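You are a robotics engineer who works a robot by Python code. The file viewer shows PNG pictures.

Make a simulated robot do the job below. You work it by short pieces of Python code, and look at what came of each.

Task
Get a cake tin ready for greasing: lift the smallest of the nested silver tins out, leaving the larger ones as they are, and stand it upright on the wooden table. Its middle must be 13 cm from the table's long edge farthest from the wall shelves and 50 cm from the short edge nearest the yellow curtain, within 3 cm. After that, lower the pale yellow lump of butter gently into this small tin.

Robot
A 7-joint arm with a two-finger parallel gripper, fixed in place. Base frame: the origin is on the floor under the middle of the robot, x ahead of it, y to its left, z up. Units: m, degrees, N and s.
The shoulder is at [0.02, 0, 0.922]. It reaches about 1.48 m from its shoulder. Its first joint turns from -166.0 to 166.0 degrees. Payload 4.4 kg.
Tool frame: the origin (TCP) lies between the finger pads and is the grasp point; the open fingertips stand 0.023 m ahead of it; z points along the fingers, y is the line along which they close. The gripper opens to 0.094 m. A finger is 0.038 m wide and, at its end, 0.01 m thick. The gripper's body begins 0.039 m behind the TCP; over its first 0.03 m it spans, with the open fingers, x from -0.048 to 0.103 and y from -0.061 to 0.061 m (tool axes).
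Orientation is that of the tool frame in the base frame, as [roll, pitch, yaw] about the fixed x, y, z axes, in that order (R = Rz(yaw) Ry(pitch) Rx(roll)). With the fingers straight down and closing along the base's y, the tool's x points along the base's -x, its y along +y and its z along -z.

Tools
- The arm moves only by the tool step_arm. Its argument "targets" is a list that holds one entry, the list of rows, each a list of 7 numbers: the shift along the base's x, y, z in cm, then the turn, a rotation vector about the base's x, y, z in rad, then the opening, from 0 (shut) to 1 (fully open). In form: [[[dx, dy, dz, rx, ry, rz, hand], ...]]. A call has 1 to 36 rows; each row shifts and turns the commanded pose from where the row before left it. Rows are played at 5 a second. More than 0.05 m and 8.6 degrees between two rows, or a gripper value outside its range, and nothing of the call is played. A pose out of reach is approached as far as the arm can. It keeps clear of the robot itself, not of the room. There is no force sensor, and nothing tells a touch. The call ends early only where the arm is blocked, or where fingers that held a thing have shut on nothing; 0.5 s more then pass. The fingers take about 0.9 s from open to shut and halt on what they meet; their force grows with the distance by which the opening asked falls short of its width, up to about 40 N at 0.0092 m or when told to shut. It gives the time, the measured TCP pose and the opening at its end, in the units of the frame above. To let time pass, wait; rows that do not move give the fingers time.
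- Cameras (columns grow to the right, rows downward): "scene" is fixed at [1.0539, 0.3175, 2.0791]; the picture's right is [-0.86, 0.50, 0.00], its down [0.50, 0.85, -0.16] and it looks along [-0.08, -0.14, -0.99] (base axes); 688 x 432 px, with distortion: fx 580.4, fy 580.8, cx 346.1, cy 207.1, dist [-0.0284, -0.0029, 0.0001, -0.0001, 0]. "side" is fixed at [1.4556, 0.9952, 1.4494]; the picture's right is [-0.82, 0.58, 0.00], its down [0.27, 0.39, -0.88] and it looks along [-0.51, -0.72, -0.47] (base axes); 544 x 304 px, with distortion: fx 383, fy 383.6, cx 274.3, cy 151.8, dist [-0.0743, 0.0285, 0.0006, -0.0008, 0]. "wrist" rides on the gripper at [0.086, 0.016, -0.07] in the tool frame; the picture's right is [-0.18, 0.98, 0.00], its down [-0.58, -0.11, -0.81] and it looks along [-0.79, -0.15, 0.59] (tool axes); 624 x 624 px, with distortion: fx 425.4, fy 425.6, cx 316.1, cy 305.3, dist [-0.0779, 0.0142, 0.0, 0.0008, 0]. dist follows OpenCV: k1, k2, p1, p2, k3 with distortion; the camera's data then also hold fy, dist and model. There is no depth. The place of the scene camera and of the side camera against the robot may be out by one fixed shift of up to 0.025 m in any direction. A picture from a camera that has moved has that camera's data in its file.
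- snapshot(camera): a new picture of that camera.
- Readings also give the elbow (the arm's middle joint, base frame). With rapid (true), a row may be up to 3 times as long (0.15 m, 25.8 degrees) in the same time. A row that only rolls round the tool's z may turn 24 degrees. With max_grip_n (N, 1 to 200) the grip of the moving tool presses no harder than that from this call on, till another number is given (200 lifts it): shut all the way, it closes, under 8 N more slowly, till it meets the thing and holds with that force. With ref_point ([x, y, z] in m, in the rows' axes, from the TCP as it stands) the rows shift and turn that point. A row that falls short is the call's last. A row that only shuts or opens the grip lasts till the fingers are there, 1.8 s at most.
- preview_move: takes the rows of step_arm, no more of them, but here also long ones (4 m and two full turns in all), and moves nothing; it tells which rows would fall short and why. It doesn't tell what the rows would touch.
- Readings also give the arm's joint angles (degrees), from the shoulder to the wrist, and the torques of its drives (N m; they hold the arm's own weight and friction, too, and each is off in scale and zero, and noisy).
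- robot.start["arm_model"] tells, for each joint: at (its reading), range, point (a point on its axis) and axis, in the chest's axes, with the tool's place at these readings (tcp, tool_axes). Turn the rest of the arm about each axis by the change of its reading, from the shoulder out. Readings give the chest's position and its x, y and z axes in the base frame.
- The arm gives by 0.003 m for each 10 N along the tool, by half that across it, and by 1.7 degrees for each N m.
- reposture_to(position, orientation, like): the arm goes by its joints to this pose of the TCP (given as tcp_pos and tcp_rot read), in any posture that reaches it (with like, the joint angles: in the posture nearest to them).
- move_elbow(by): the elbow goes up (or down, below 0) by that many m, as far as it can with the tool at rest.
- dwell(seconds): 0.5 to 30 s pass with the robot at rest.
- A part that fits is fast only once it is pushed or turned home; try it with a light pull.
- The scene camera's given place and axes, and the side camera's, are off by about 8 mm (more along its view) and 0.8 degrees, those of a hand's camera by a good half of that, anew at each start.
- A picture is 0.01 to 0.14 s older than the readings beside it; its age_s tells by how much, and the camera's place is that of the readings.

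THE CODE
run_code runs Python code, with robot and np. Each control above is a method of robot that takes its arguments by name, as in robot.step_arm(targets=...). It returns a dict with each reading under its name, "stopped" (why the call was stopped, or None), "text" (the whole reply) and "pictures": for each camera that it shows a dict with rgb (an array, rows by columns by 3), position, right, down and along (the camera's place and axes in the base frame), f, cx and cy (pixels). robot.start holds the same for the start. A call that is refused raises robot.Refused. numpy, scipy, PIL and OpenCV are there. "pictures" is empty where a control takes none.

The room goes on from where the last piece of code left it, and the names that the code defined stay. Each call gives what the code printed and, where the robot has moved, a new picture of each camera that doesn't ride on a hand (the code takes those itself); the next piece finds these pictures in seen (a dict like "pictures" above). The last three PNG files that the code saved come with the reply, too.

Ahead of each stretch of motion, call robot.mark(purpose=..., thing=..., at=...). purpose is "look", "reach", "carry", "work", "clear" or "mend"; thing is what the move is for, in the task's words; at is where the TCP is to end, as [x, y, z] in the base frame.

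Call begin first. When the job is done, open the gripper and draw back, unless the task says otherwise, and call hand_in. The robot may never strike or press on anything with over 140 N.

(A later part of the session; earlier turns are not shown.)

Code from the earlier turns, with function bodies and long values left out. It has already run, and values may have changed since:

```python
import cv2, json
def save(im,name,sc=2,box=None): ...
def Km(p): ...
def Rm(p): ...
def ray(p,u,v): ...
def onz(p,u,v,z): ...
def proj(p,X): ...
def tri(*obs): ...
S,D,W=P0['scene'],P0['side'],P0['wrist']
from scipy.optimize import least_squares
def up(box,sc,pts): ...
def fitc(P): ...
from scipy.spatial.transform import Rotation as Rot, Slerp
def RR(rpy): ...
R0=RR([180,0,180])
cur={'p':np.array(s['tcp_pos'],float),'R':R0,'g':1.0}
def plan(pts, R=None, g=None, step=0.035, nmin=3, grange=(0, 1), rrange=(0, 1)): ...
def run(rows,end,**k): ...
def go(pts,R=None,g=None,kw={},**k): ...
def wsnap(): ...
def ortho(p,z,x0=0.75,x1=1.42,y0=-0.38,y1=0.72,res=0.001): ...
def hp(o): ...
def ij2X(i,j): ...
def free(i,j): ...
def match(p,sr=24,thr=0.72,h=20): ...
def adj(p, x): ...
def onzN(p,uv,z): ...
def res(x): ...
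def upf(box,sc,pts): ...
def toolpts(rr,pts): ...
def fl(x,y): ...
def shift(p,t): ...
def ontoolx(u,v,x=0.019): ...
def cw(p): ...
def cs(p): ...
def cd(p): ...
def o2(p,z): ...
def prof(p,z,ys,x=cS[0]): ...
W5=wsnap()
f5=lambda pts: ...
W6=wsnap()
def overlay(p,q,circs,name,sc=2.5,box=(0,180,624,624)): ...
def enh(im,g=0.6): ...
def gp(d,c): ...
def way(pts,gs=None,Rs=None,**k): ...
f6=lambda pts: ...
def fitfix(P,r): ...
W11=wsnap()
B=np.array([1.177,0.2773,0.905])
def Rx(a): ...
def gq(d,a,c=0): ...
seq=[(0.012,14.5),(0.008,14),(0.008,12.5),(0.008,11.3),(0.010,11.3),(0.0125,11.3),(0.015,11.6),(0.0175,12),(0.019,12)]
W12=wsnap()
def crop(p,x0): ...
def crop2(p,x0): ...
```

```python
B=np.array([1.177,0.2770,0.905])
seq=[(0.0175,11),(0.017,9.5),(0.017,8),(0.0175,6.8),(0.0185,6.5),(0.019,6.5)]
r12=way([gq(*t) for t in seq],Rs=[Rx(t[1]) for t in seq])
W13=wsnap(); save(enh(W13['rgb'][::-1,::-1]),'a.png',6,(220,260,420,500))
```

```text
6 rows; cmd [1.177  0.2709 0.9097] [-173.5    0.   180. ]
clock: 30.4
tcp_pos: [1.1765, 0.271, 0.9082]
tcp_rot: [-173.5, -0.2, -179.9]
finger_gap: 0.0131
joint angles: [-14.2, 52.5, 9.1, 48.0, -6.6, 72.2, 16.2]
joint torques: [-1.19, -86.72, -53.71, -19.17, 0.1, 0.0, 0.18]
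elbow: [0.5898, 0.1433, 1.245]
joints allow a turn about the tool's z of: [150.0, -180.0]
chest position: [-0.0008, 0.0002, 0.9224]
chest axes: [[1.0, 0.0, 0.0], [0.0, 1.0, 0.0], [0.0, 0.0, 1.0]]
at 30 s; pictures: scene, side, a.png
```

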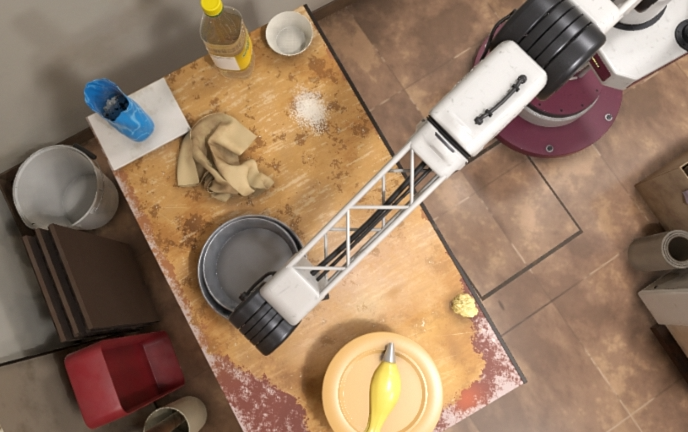

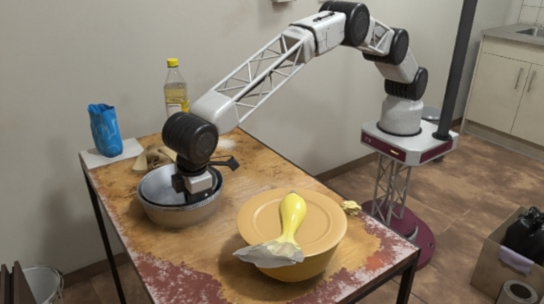

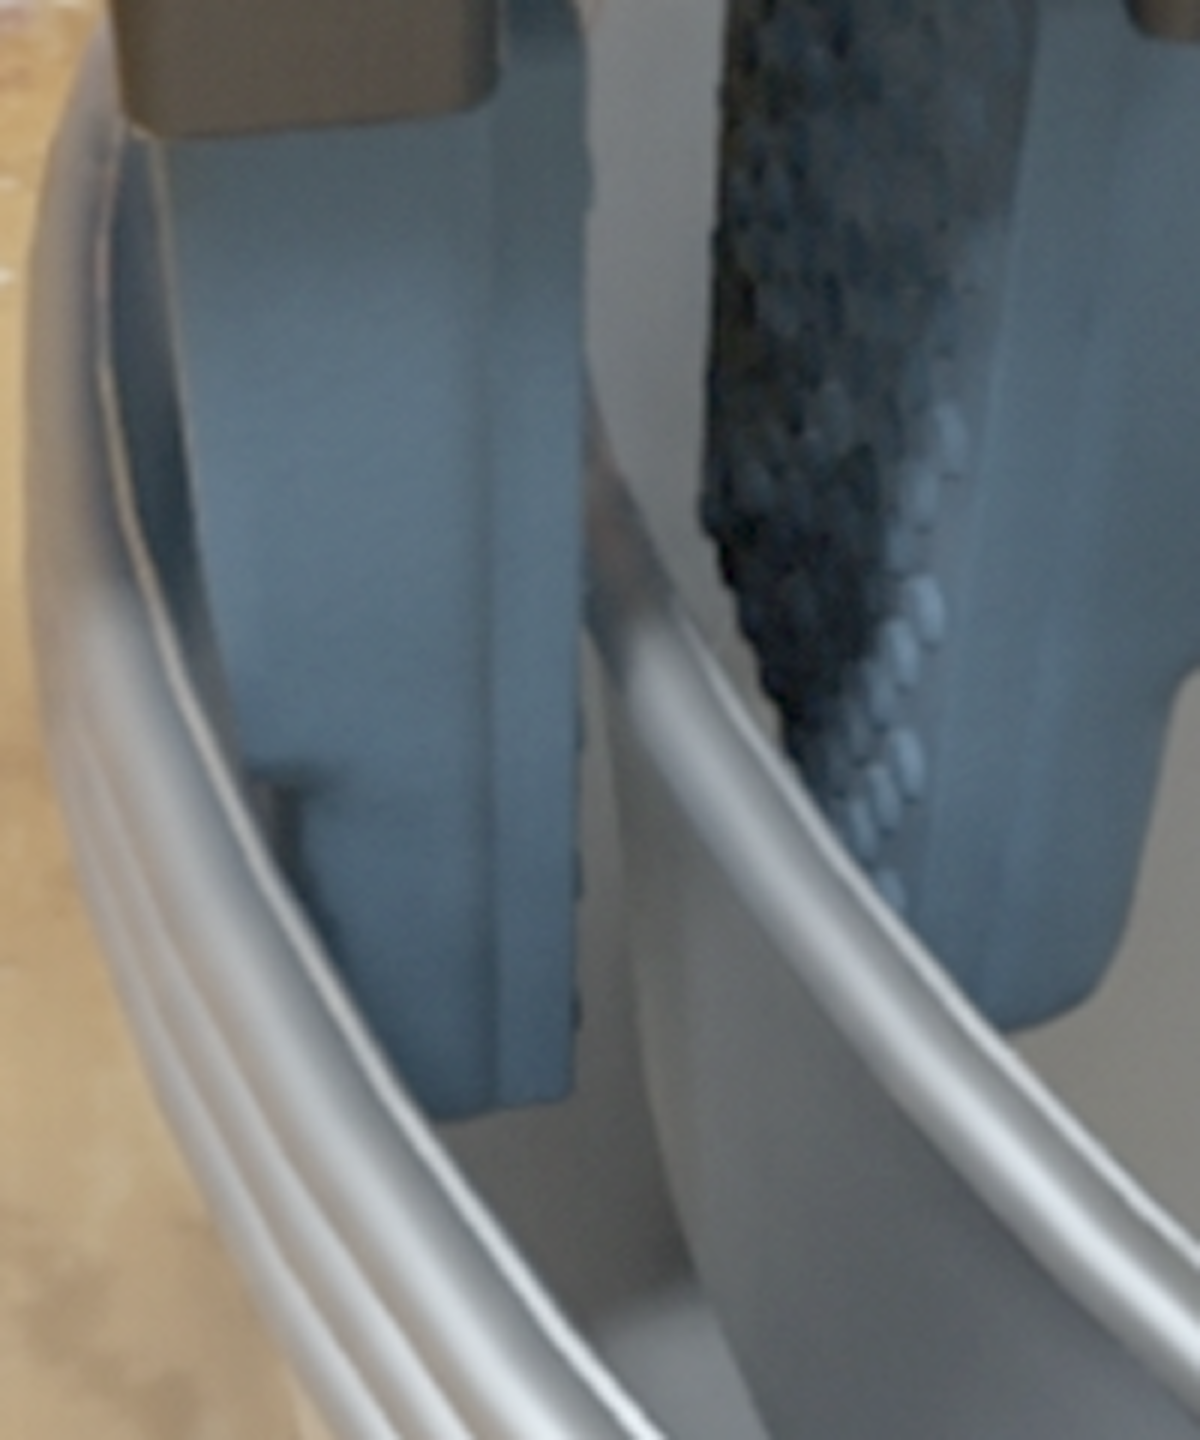

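```python
p0=cur['p'].copy()
r13=way([p0+[0,0.0015,0],p0+[0,0.003,0],p0+[0,0.003,0],p0+[0,0.003,0],p0+[0,0.003,0]],gs=[0]*5,max_grip_n=200)
W14=wsnap(); save(W14['rgb'][::-1,::-1],'a.png',2,(0,180,624,624))
robot.mark(purpose='carry',thing='smallest silver tin',at=[0.937,0.254,0.90])
p0=cur['p'].copy()
r14=go([p0+[0,0.001,0.025]],step=0.005)
W15=wsnap(); save(W15['rgb'][::-1,::-1],'b.png',2,(0,180,624,624))
D15=robot.snapshot(camera='side')['pictures']['side']; save(D15['rgb'],'c.png',8,(115,110,250,240))
```

```text
5 rows; cmd [1.177  0.2739 0.9097] [-173.5    0.   180. ]
clock: 31.4
tcp_pos: [1.1765, 0.273, 0.9119]
tcp_rot: [-172.0, 0.0, 179.9]
finger_gap: 0.0063
joint angles: [-14.5, 52.6, 8.9, 47.7, -8.1, 72.9, 17.1]
joint torques: [-0.28, -82.82, -50.62, -18.4, 1.07, -0.27, 0.2]
elbow: [0.5896, 0.1484, 1.2461]
joints allow a turn about the tool's z of: [150.0, -180.0]
chest position: [-0.0008, 0.0002, 0.9224]
chest axes: [[1.0, 0.0, 0.0], [0.0, 1.0, 0.0], [0.0, 0.0, 1.0]]
7 rows; cmd [1.177  0.2749 0.9347] [-173.5    0.   180. ]
clock: 33.1
tcp_pos: [1.1766, 0.2758, 0.931]
tcp_rot: [-173.5, -0.1, -179.9]
finger_gap: 0.0048
joint angles: [-14.3, 52.1, 8.4, 47.4, -6.6, 73.8, 16.1]
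joint torques: [-0.09, -88.18, -54.89, -19.49, -0.02, 0.05, 0.32]
elbow: [0.5843, 0.1418, 1.2547]
joints allow a turn about the tool's z of: [150.0, -180.0]
chest position: [-0.0008, 0.0002, 0.9224]
chest axes: [[1.0, 0.0, 0.0], [0.0, 1.0, 0.0], [0.0, 0.0, 1.0]]
at 33 s; pictures: scene, side, a.png, b.png, c.png
```

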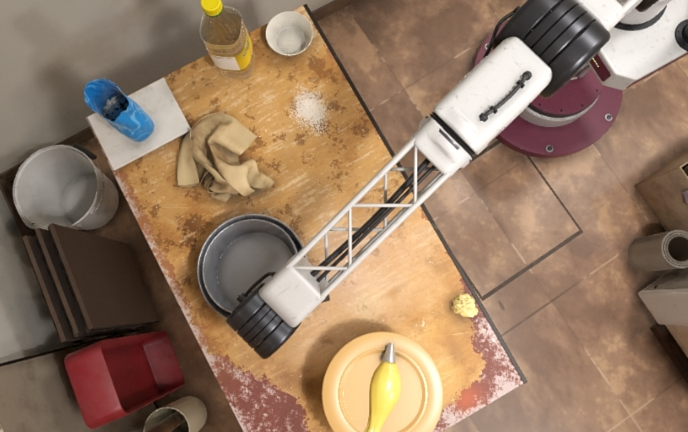

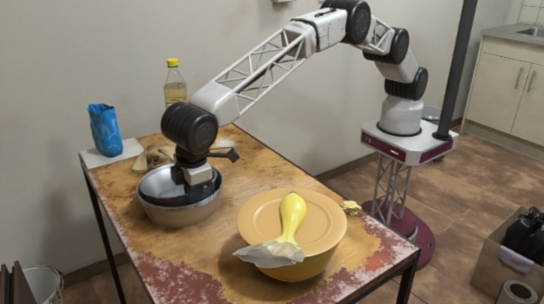

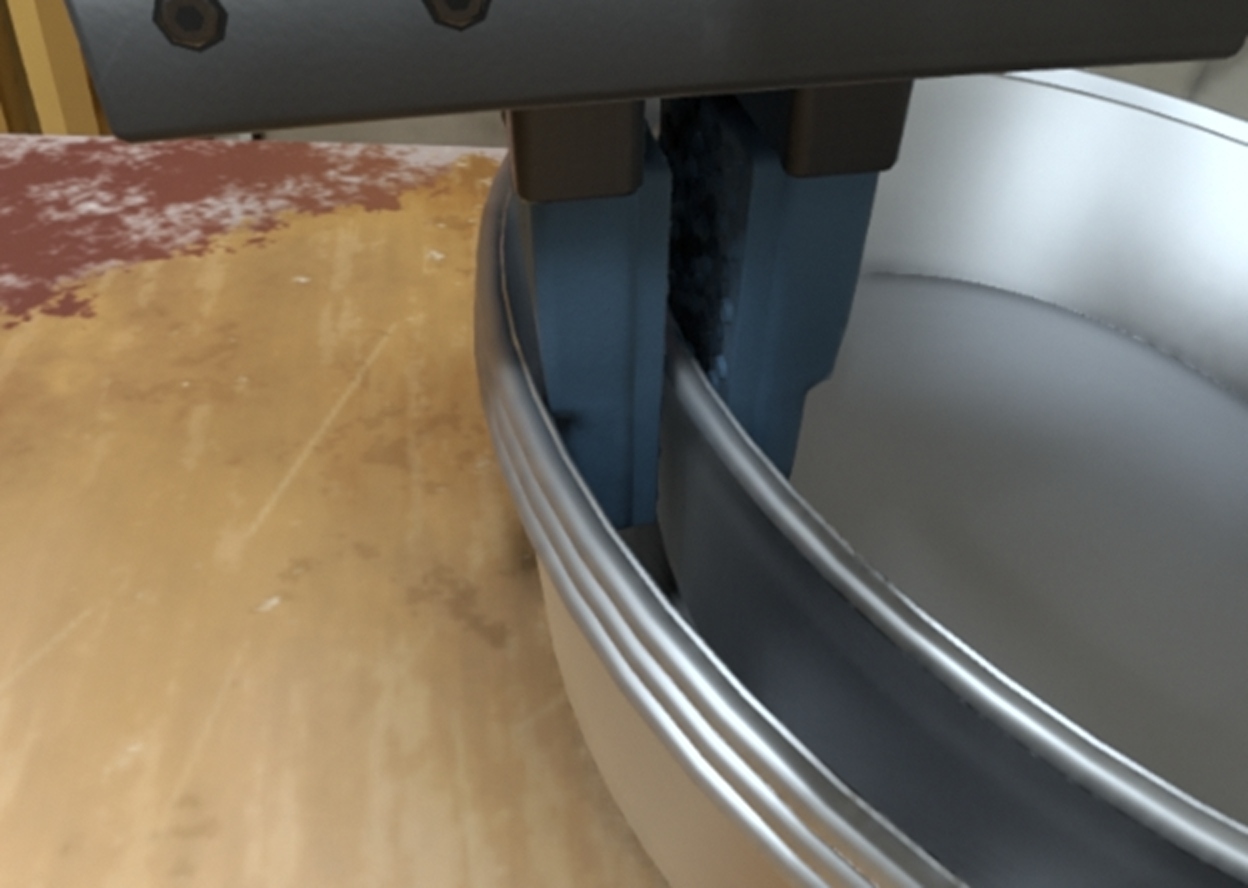

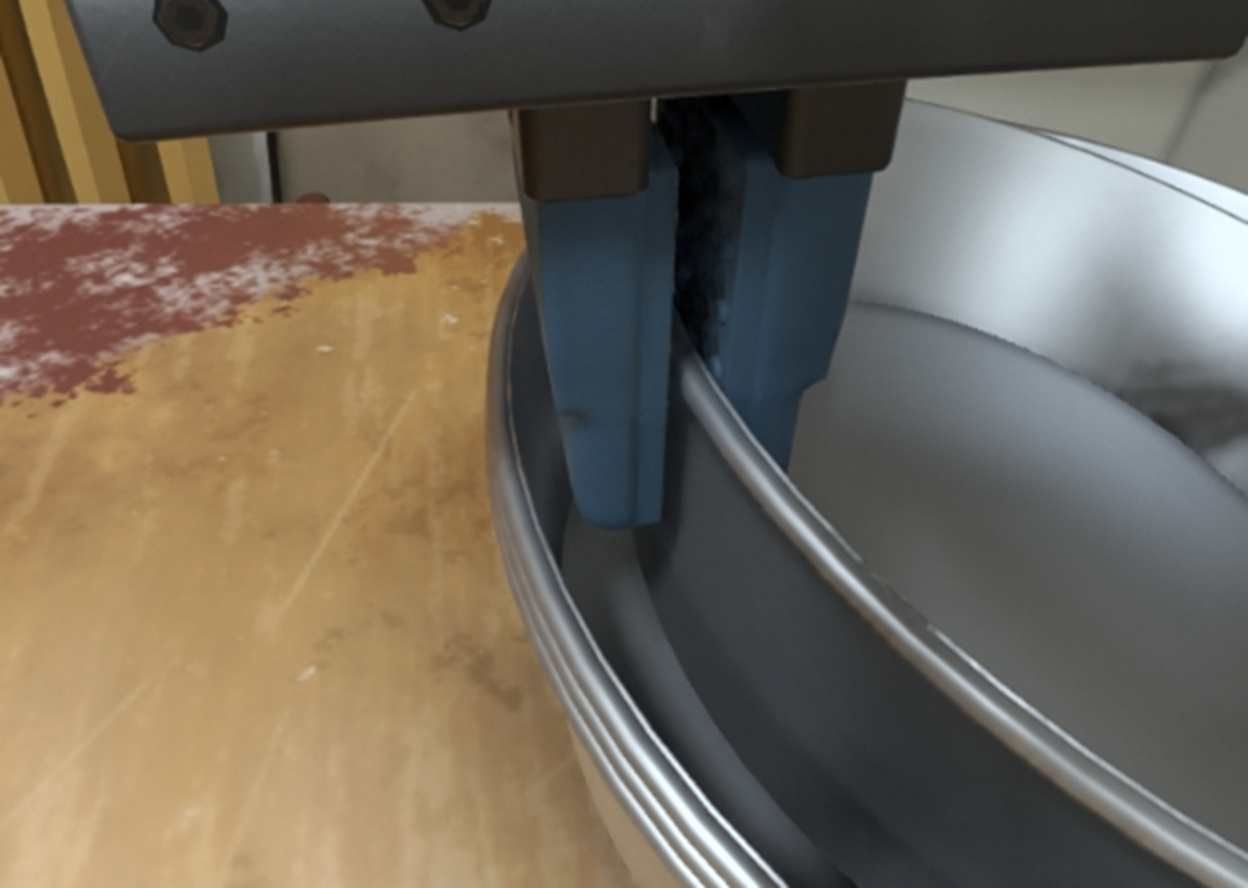

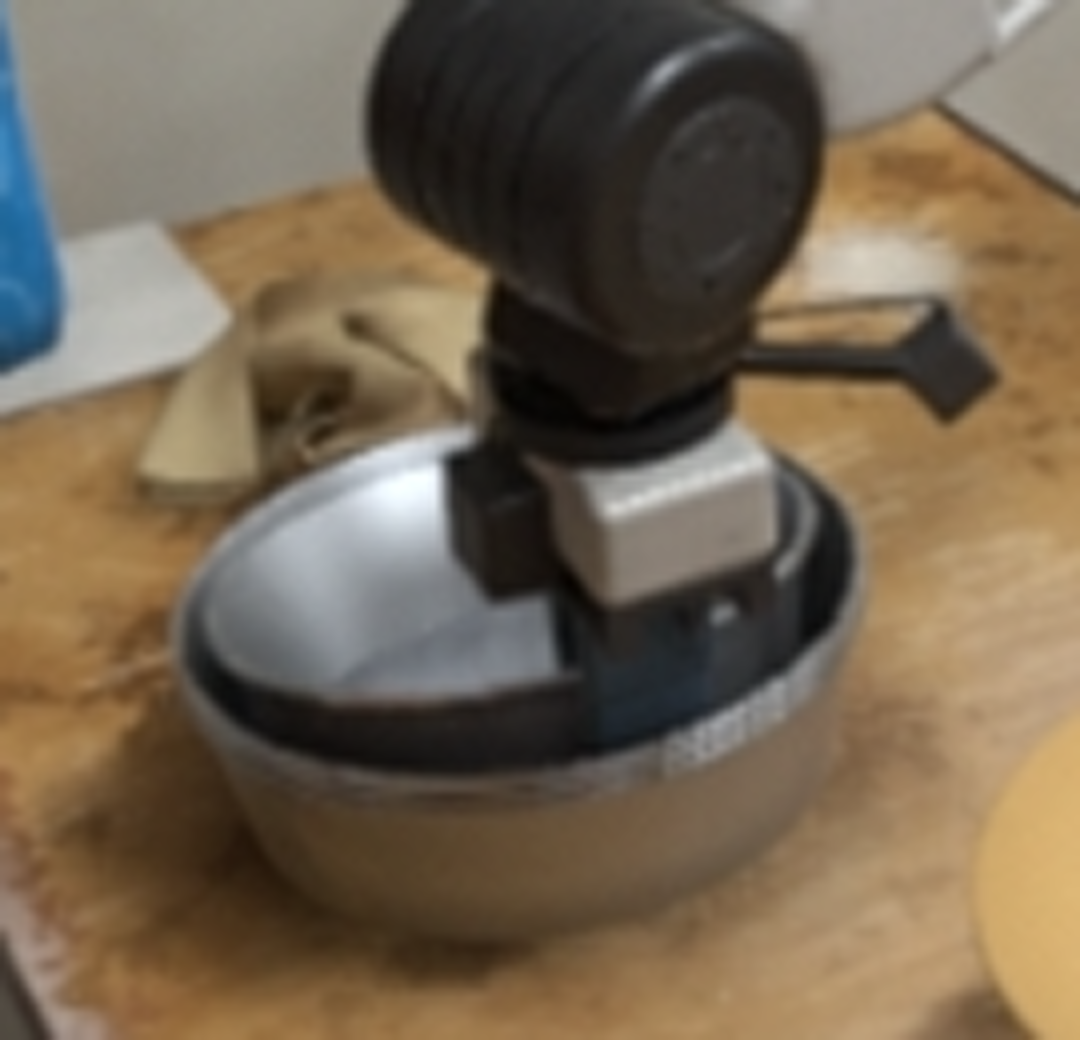

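```python
p0=cur['p'].copy()
r15=go([p0+[0,0.006,0.03]],R=Rx(9),step=0.007)
W16=wsnap(); save(W16['rgb'][::-1,::-1],'b.png',2,(0,180,624,624))
D16=robot.snapshot(camera='side')['pictures']['side']; save(D16['rgb'],'c.png',8,(115,110,250,240))
```

```text
6 rows; cmd [1.177  0.2809 0.9647] [-171.    0.  180.]
clock: 34.6
tcp_pos: [1.1767, 0.2806, 0.9639]
tcp_rot: [-171.0, -0.1, 180.0]
finger_gap: 0.0047
joint angles: [-15.0, 52.2, 7.3, 46.1, -8.9, 77.0, 17.1]
joint torques: [-0.63, -89.98, -56.28, -19.95, 0.16, -0.07, 0.21]
elbow: [0.5855, 0.1504, 1.2607]
joints allow a turn about the tool's z of: [150.0, -190.0]
chest position: [-0.0008, 0.0002, 0.9224]
chest axes: [[1.0, 0.0, 0.0], [0.0, 1.0, 0.0], [0.0, 0.0, 1.0]]
at 35 s; pictures: scene, side, b.png, c.png
```

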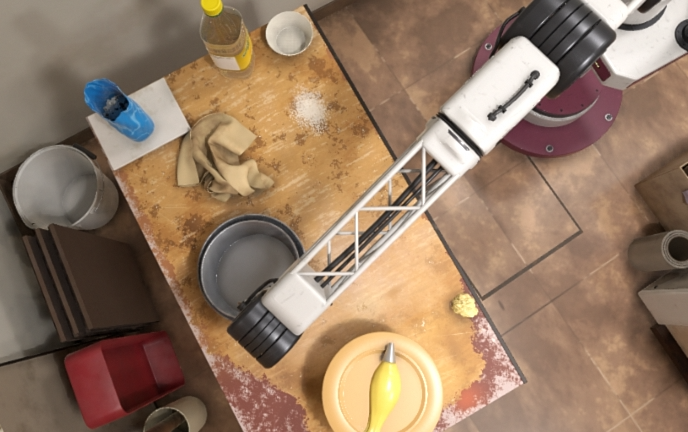

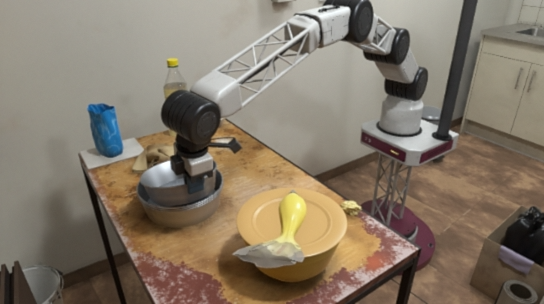

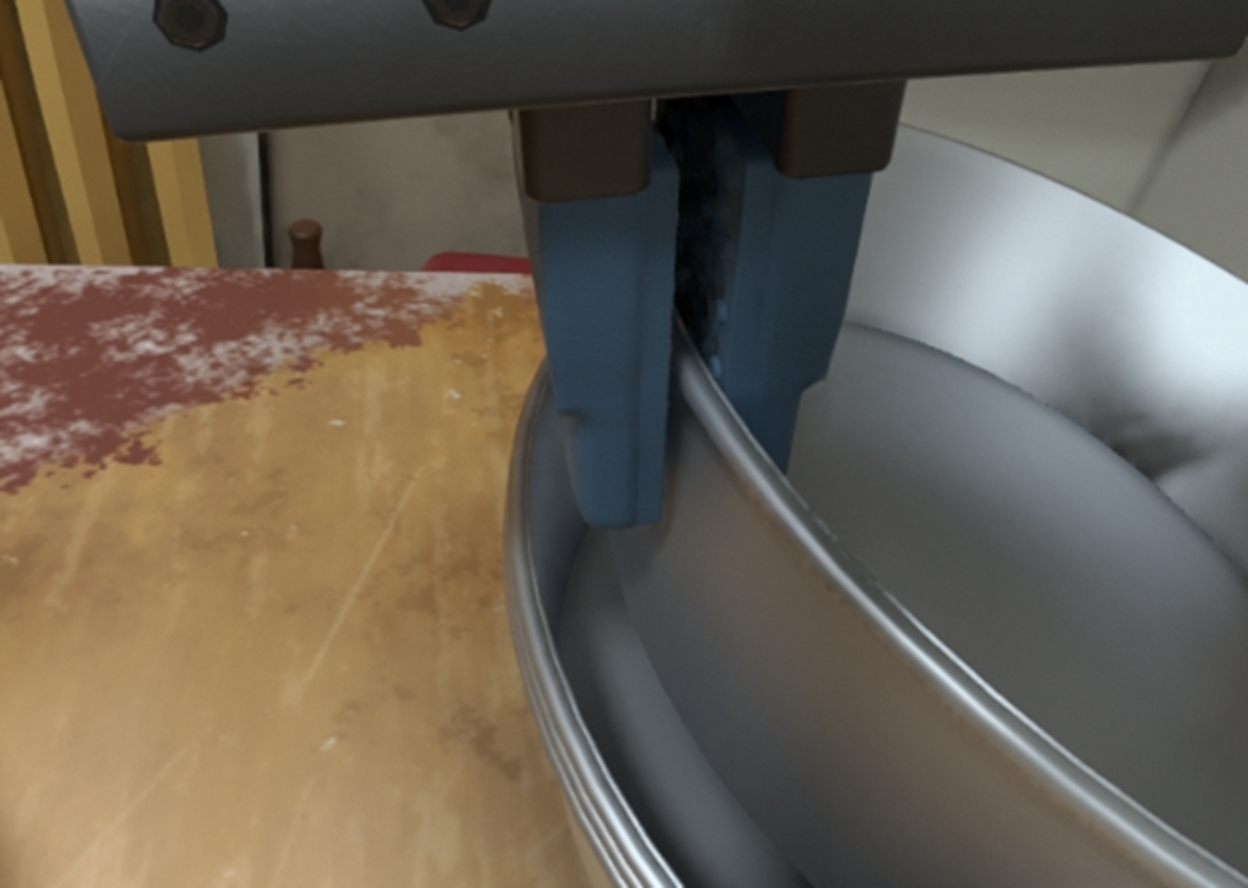

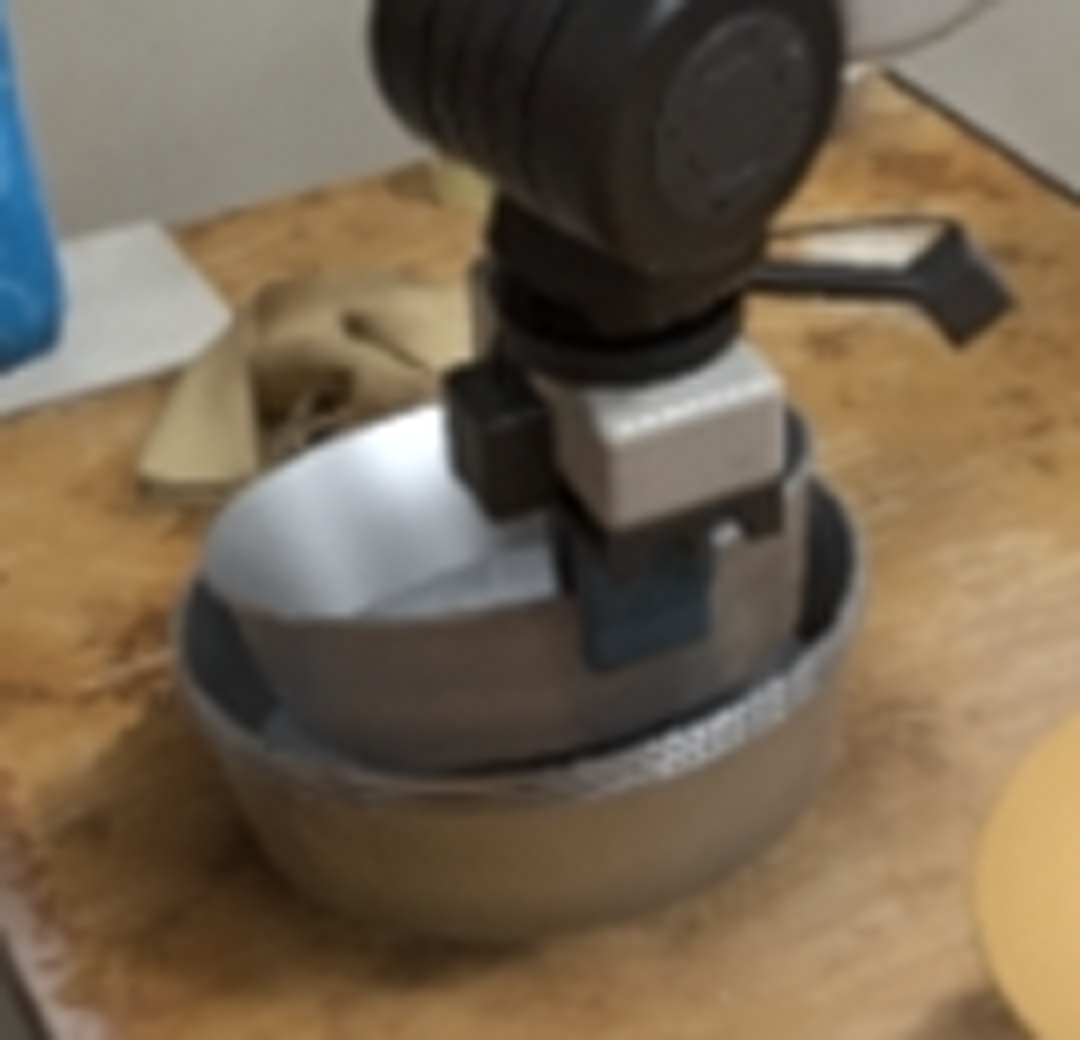

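```python
rs=robot.snapshot(camera='wrist'); W17=rs['pictures']['wrist']; print(rs.get('clock'))
# wrist camera in the tool frame
Rr=RR(r15['tcp_rot']); q=cw(W16)
CT=dict(q); CT['position']=np.array([0.0828,0.0218,-0.066]); CT['right'],CT['down'],CT['along']=Rr.inv().apply(Rm(q))
def tinfit(rim,top,bot):
    def r_(x):
        n=np.array([x[3],x[4],-1]);n/=np.linalg.norm(n);c=x[:3];out=[]
        for pts,h,rad in ((rim,0,0.0962),(top,0.0015,0.0965),(bot,-0.0528,0.0828)):
            t=np.radians(np.arange(0,360,0.1));e1=np.cross(n,[0,1,0]);e1/=np.linalg.norm(e1);e2=np.cross(n,e1)
            Pn=c+h*n+rad*(np.cos(t)[:,None]*e1+np.sin(t)[:,None]*e2); Dn=Pn-CT['position']; Dn/=np.linalg.norm(Dn,axis=1)[:,None]
            for u,v in f5(pts):
                d=ray(CT,u,v)[1]; i=(Dn@d).argmax(); nn=np.cross(Dn[i-1],Dn[(i+1)%len(t)]); out.append(425*nn@d/np.linalg.norm(nn))
        return np.array(out)
    f=least_squares(r_,[0,-0.094,0.02,0,-0.22],x_scale=[0.001,0.001,0.001,0.01,0.01],diff_step=None)
    x=f.x;n=np.array([x[3],x[4],-1]);n/=np.linalg.norm(n)
    e=np.array([0,1,0])-n*n[1];e/=np.linalg.norm(e)
    print('c',x[:3],'angles',np.degrees(np.arctan(x[3:5])),'grip pt',x[:3]+0.0962*e,'rms',f.fun.std().round(2)); return x[:3],n
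tinfit([(690,385),(780,490),(850,565),(950,655),(1100,770),(1240,860)],[(1010,74),(1130,103),(1245,145)],[(875,272),(1000,290),(1130,335),(1240,398)])
tinfit([(695,380),(785,497),(860,580),(950,665),(1100,777),(1230,868)],[(910,99),(1040,135),(1150,180),(1245,228)],[(860,301),(970,327),(1080,378),(1180,445),(1245,497)])
c16,n16=tinfit([(697,385),(785,505),(860,590),(950,677),(1100,795),(1210,872)],[(905,124),(1040,172),(1140,221),(1245,283)],[(850,322),(940,351),(1040,402),(1160,485),(1240,570)])
print(np.abs(cv2.GaussianBlur(W17['rgb'].astype(float)-W16['rgb'],(0,0),1.5)).max())
save(W17['rgb'][::-1,::-1],'b.png',2,(0,180,624,624))
```

```text
None
c [-0.0003 -0.0919  0.0143] angles [-0.2575 -9.8572] grip pt [-0.0003  0.0029 -0.0022] rms 0.98
c [-0.0043 -0.0921  0.0275] angles [ -0.0778 -15.1946] grip pt [-0.0043  0.0007  0.0023] rms 0.64
c [-0.0044 -0.0899  0.0336] angles [ -0.4927 -18.9645] grip pt [-0.0047  0.0011  0.0023] rms 0.61
14.828940925890345
at 35 s; pictures: b.png
```

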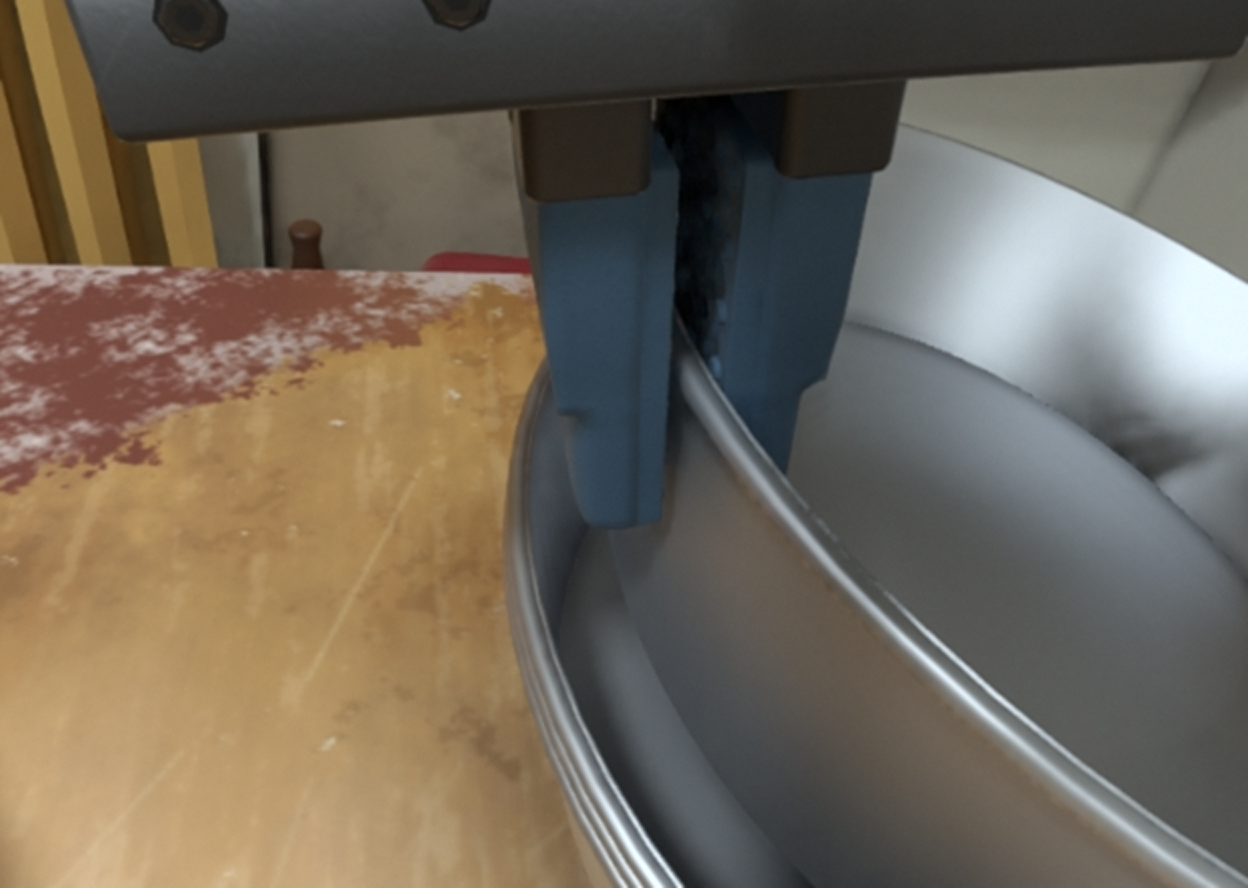

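```python
dest=np.array([0.932,0.256,0.8952])
ra,ea=plan([(1.177,0.285,1.04),(1.165,0.282,1.045),(0.932,0.256,1.05),(0.932,0.256,1.01),dest+[0,0,0.028]],R=Rx(13.5),step=0.02,rrange=(0,0.25))
# clearance of the small tin's bottom edge to the large rim
e1=np.cross(n16,[0,1,0]);e1/=np.linalg.norm(e1);e2=np.cross(n16,e1);t=np.radians(np.arange(0,360,3))
ring=lambda h,rad:c16+h*n16+rad*(np.cos(t)[:,None]*e1+np.sin(t)[:,None]*e2)
body=np.vstack([ring(-0.054,rr_) for rr_ in (0.02,0.04,0.06,0.075,0.085)]+[ring(-0.027,0.091),ring(0,0.098)])
bigr=np.c_[1.177+0.109*np.cos(t),0.188+0.109*np.sin(t),np.full(len(t),0.912)]
p=cur['p'].copy();R=cur['R'];cl=[]
for row in ra:
    p=p+np.array(row[:3])/100;R=Rot.from_rotvec(row[3:6])*R;Pw=p+R.apply(body)
    cl.append(np.linalg.norm(Pw[:,None]-bigr[None],axis=2).min())
print(np.array(cl),Pw[:,2].min())
keep=dict(cur); cur.update(ea)
rb,eb=plan([dest],step=0.006); cur.update(keep)
print(len(ra),len(rb))
assert min(cl)>0.008
robot.mark(purpose='carry',thing='smallest silver tin',at=list(dest))
if len(ra)+len(rb)<=36: r16=run(ra+rb,eb)
else:
    r16=run(ra,ea)
    if r16['stopped'] is None: r16=run(rb,eb)
W18=wsnap(); save(W18['rgb'][::-1,::-1],'b.png',2,(0,180,624,624))
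D18=robot.snapshot(camera='side')['pictures']['side']; save(D18['rgb'],'c.png',6,(125,90,375,240))
```

```text
[0.0153 0.0158 0.0168 0.0215 0.0305 0.0344 0.04   0.0456 0.0481 0.0495
 0.05   0.0496 0.0481 0.0458 0.0424 0.038  0.0349 0.0365 0.0419 0.0416
 0.0417 0.0376 0.0356 0.0352 0.0352] 0.8496686678276122
25 7
32 rows; cmd [0.932  0.256  0.8952] [-166.5    0.  -180. ]
clock: 41.2
tcp_pos: [0.9323, 0.2566, 0.8955]
tcp_rot: [-166.2, 0.0, 180.0]
finger_gap: 0.0048
joint angles: [-18.1, 26.6, 21.8, 79.5, -15.6, 57.4, 27.2]
joint torques: [-0.06, -61.94, -43.9, -15.44, 0.31, -0.27, 0.1]
elbow: [0.4362, 0.1362, 1.4146]
joints allow a turn about the tool's z of: [140.0, -200.0]
chest position: [-0.0008, 0.0002, 0.9224]
chest axes: [[1.0, 0.0, 0.0], [0.0, 1.0, 0.0], [0.0, 0.0, 1.0]]
at 41 s; pictures: scene, side, b.png, c.png
```

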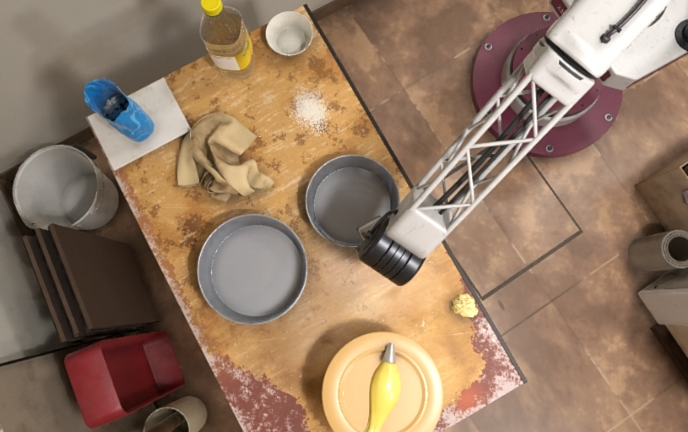

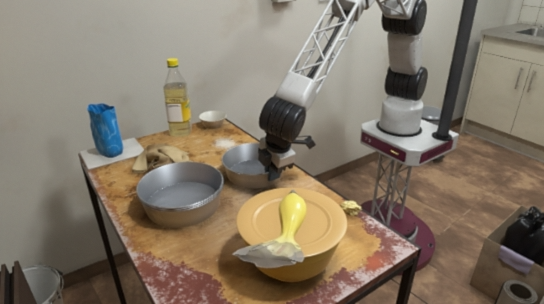

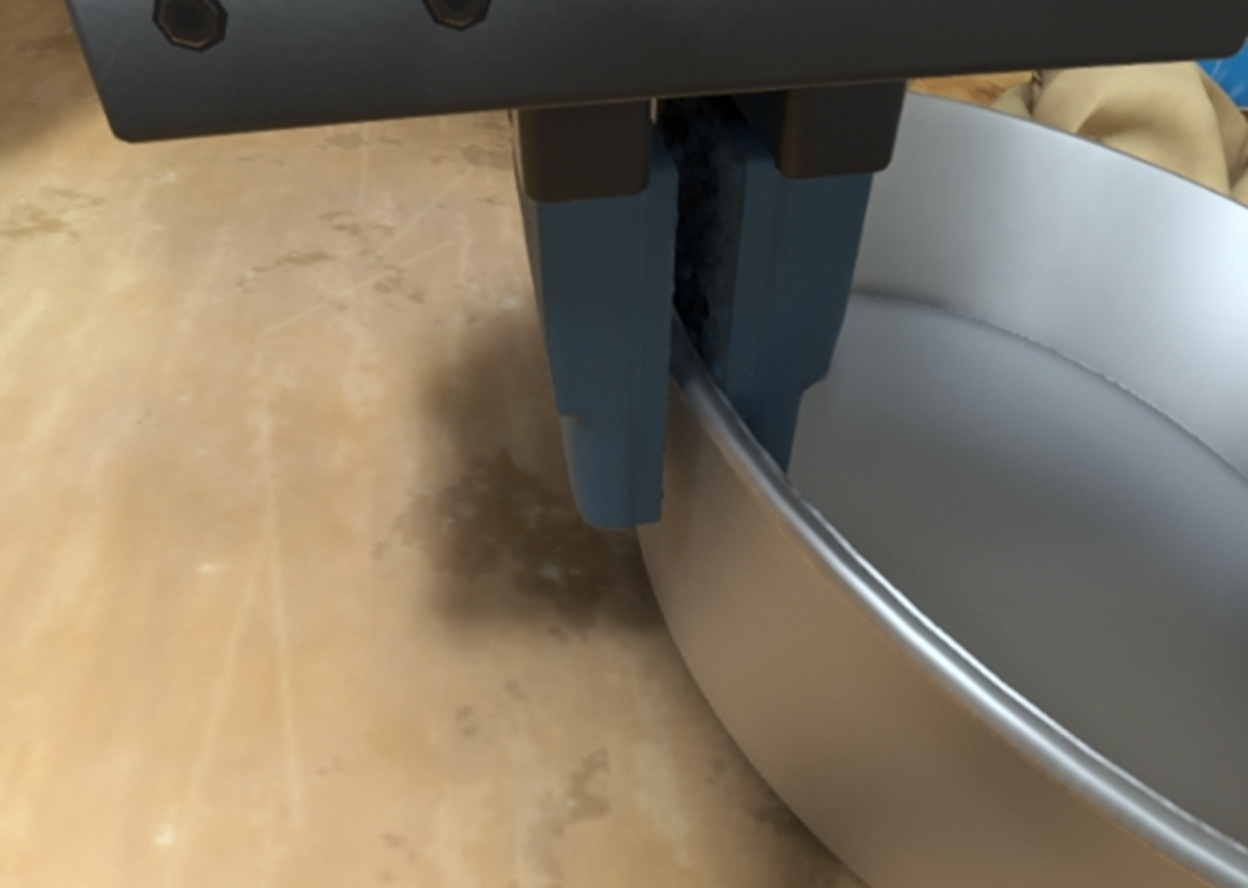

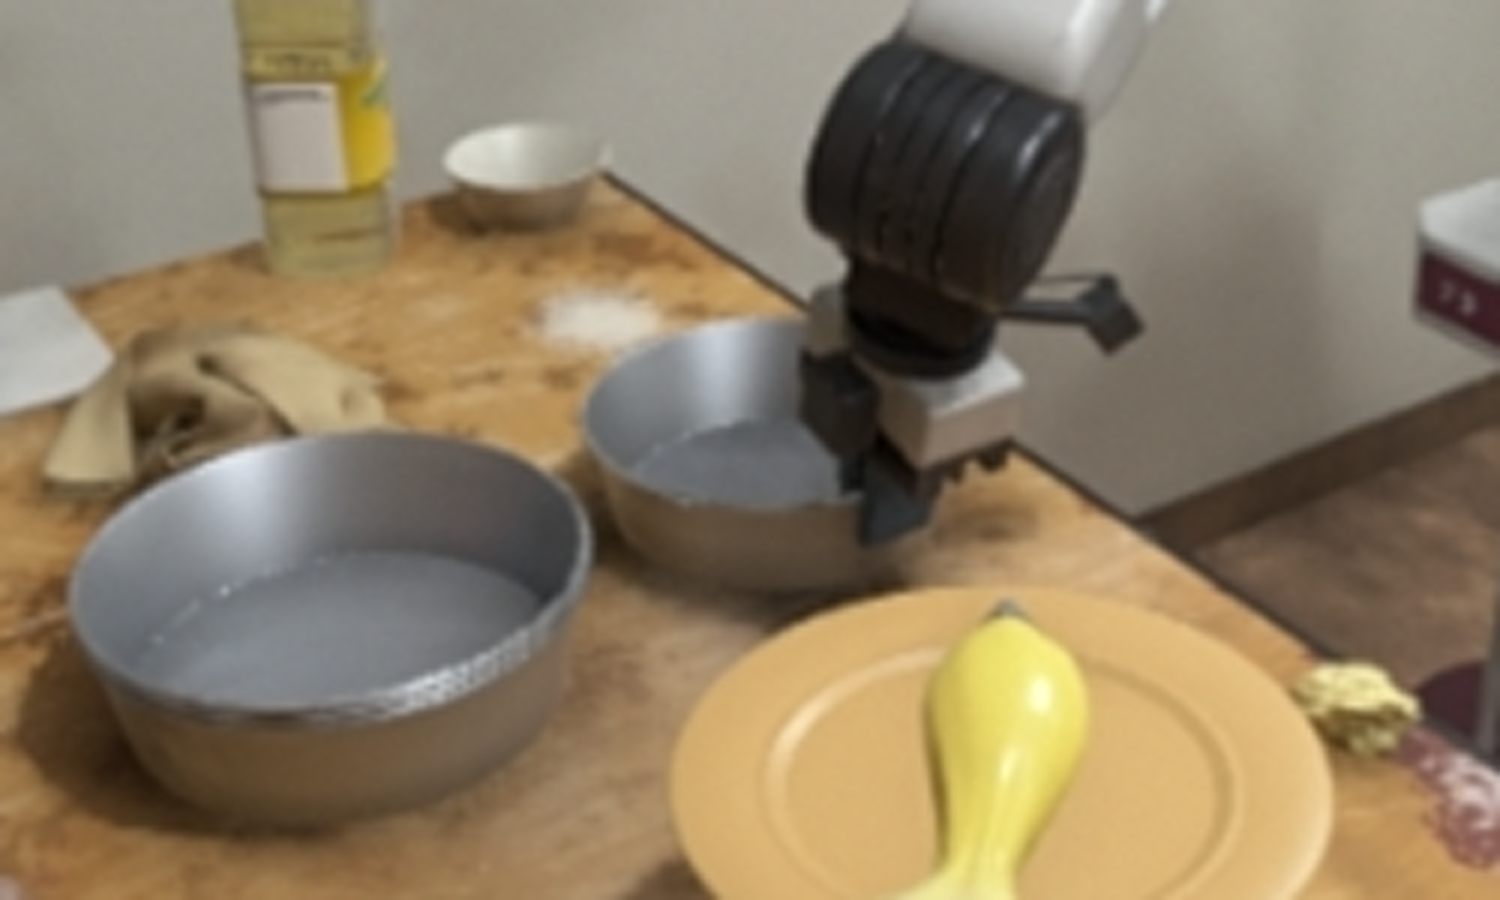

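```python
c18,n18=tinfit([(697,385),(785,497),(860,580),(950,663),(1100,777),(1235,868)],[(910,91),(1040,123),(1140,160),(1245,208)],[(855,294),(950,310),(1040,345),(1160,412),(1240,475)])
Rr=RR(r16['tcp_rot']); print('rim centre',toolpts(r16,c18),'axis',Rr.apply(n18))
S18=seen['scene']
save(ortho(cs(S18),0.8925,0.78,1.32,0.03,0.33,0.0005),'a.png',1)
save(np.hstack([ortho(c_(p_),0.852,0.79,0.89,0.415,0.515,0.0002) for c_,p_ in ((cs,S18),(cw,W),(cd,D18))]),'b.png',1)
print(tri((cs(S),929/2-.25,611/2-.25),(cd(D),1053/3-.33,622/3-.33),(cw(W),498/1.5-.17,352/1.5-.17)))
save(np.hstack([cv2.resize(W['rgb'][::-1,::-1][360:420,262:322].copy(),(600,600),interpolation=cv2.INTER_CUBIC),cv2.resize(D18['rgb'][190:226,333:369].copy(),(600,600),interpolation=cv2.INTER_CUBIC)]),'c.png',1)
```

```text
c [-0.0036 -0.0922  0.025 ] angles [  0.0435 -14.1078] grip pt [-0.0036  0.0011  0.0015] rms 0.43
rim centre [0.9359 0.1611 0.8933] axis [-0.0007 -0.0054  1.    ]
(array([0.8344, 0.4639, 0.8515]), [0.0015, 0.0021, 0.0009])
at 41 s; pictures: a.png, b.png, c.png
```

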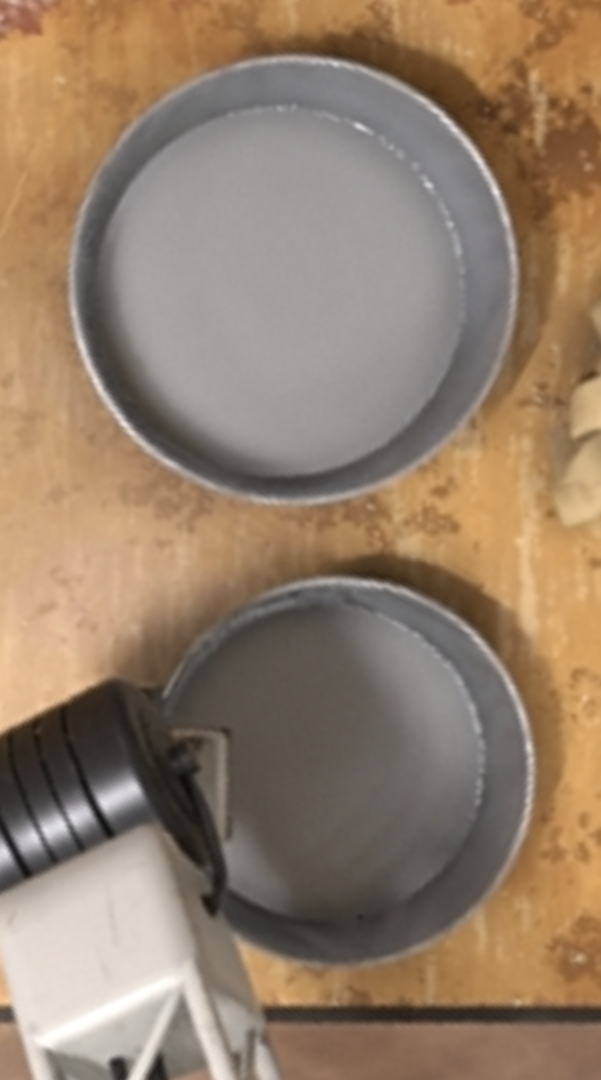

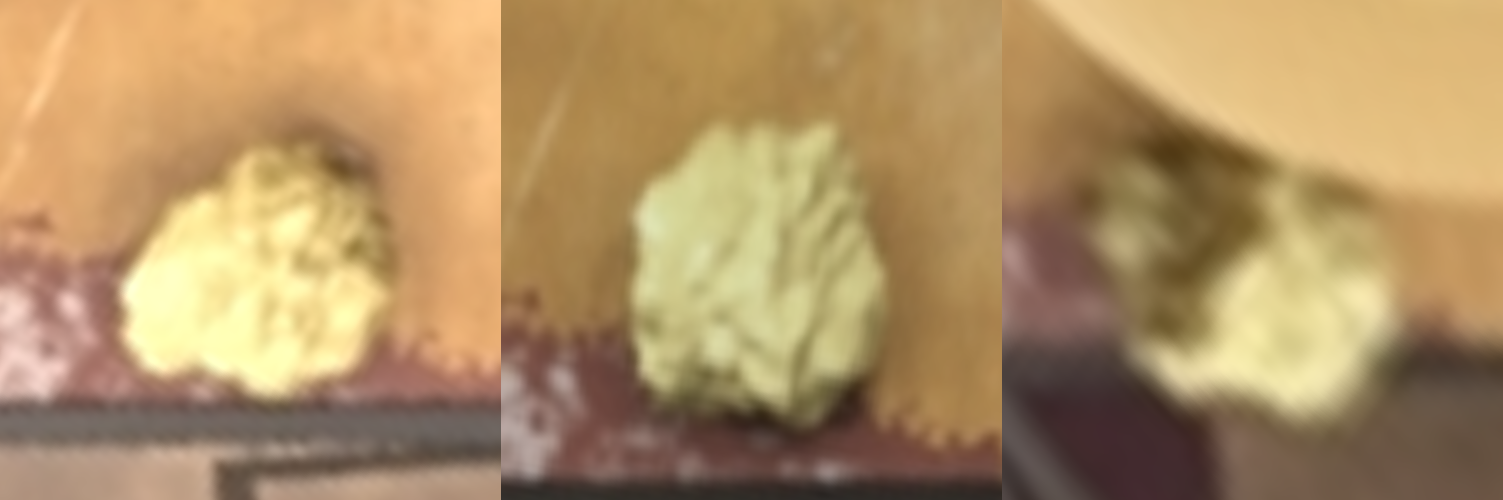

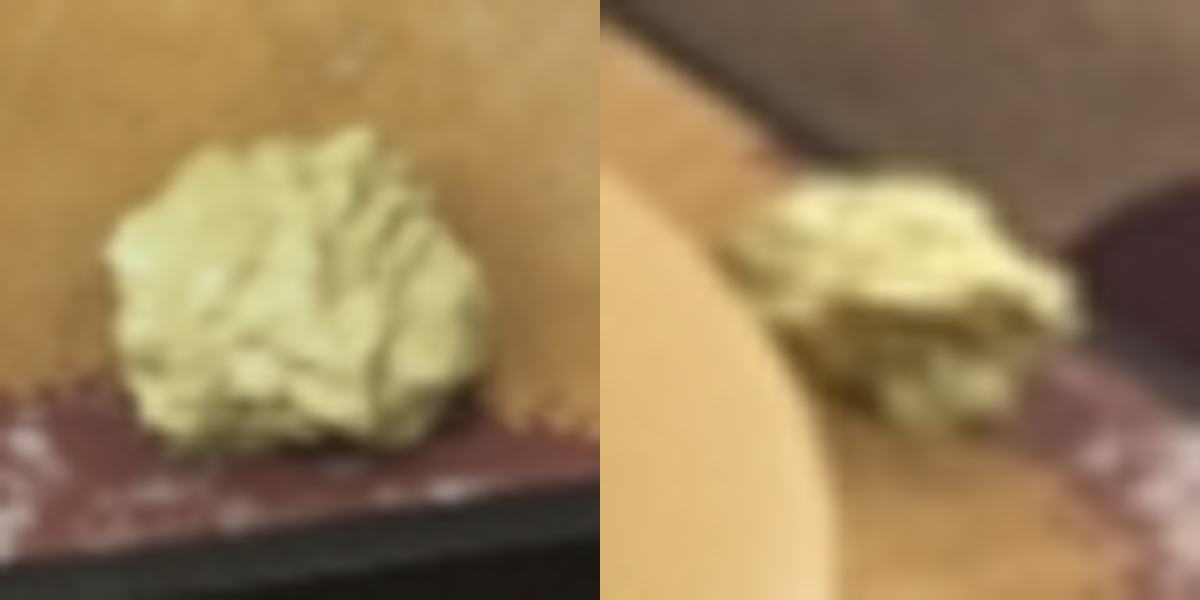

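```python
p0=cur['p'].copy()
robot.mark(purpose='clear',thing='smallest silver tin',at=list(p0+[0,0.009,0.04]))
r17=way([p0,p0+[0,0.001,0.005],p0+[0,0.004,0.02],p0+[0,0.009,0.04]],gs=[0.3,0.35,0.45,0.6])
robot.mark(purpose='reach',thing='pale yellow lump of butter',at=[0.833,0.464,0.866])
r18=go([(0.91,0.29,0.965),(0.833,0.44,0.975),(0.833,0.464,0.915)],R=R0,g=0.9,step=0.035,grange=(0,0.5),rrange=(0,0.85))
W19=wsnap(); save(W19['rgb'][::-1,::-1],'a.png',2,(0,180,624,624))
save(ortho(cw(W19),0.853,0.79,0.89,0.415,0.515,0.0002),'b.png',1)
```

```text
4 rows; cmd [0.932  0.265  0.9352] [-166.5    0.  -180. ]
clock: 42.9
tcp_pos: [0.9312, 0.2651, 0.9361]
tcp_rot: [-166.6, 0.3, 180.0]
finger_gap: 0.0562
joint angles: [-18.6, 25.3, 20.8, 79.2, -14.8, 59.8, 26.7]
joint torques: [-0.26, -68.63, -49.44, -17.82, 0.06, -0.01, 0.33]
elbow: [0.4194, 0.1321, 1.4271]
joints allow a turn about the tool's z of: [140.0, -200.0]
chest position: [-0.0008, 0.0002, 0.9224]
chest axes: [[1.0, 0.0, 0.0], [0.0, 1.0, 0.0], [0.0, 0.0, 1.0]]
10 rows; cmd [0.833 0.464 0.915] [180.   0. 180.]
clock: 45.4
tcp_pos: [0.8332, 0.466, 0.9127]
tcp_rot: [-180.0, 0.0, 179.8]
finger_gap: 0.0851
joint angles: [-29.9, 23.5, 22.7, 81.2, -0.1, 52.5, 30.0]
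joint torques: [0.5, -64.9, -47.54, -16.69, 0.32, -0.12, 0.19]
elbow: [0.3787, 0.2042, 1.4317]
joints allow a turn about the tool's z of: [140.0, -200.0]
chest position: [-0.0008, 0.0002, 0.9224]
chest axes: [[1.0, 0.0001, 0.0], [-0.0001, 1.0, 0.0], [0.0, 0.0, 1.0]]
at 45 s; pictures: scene, side, a.png, b.png
```

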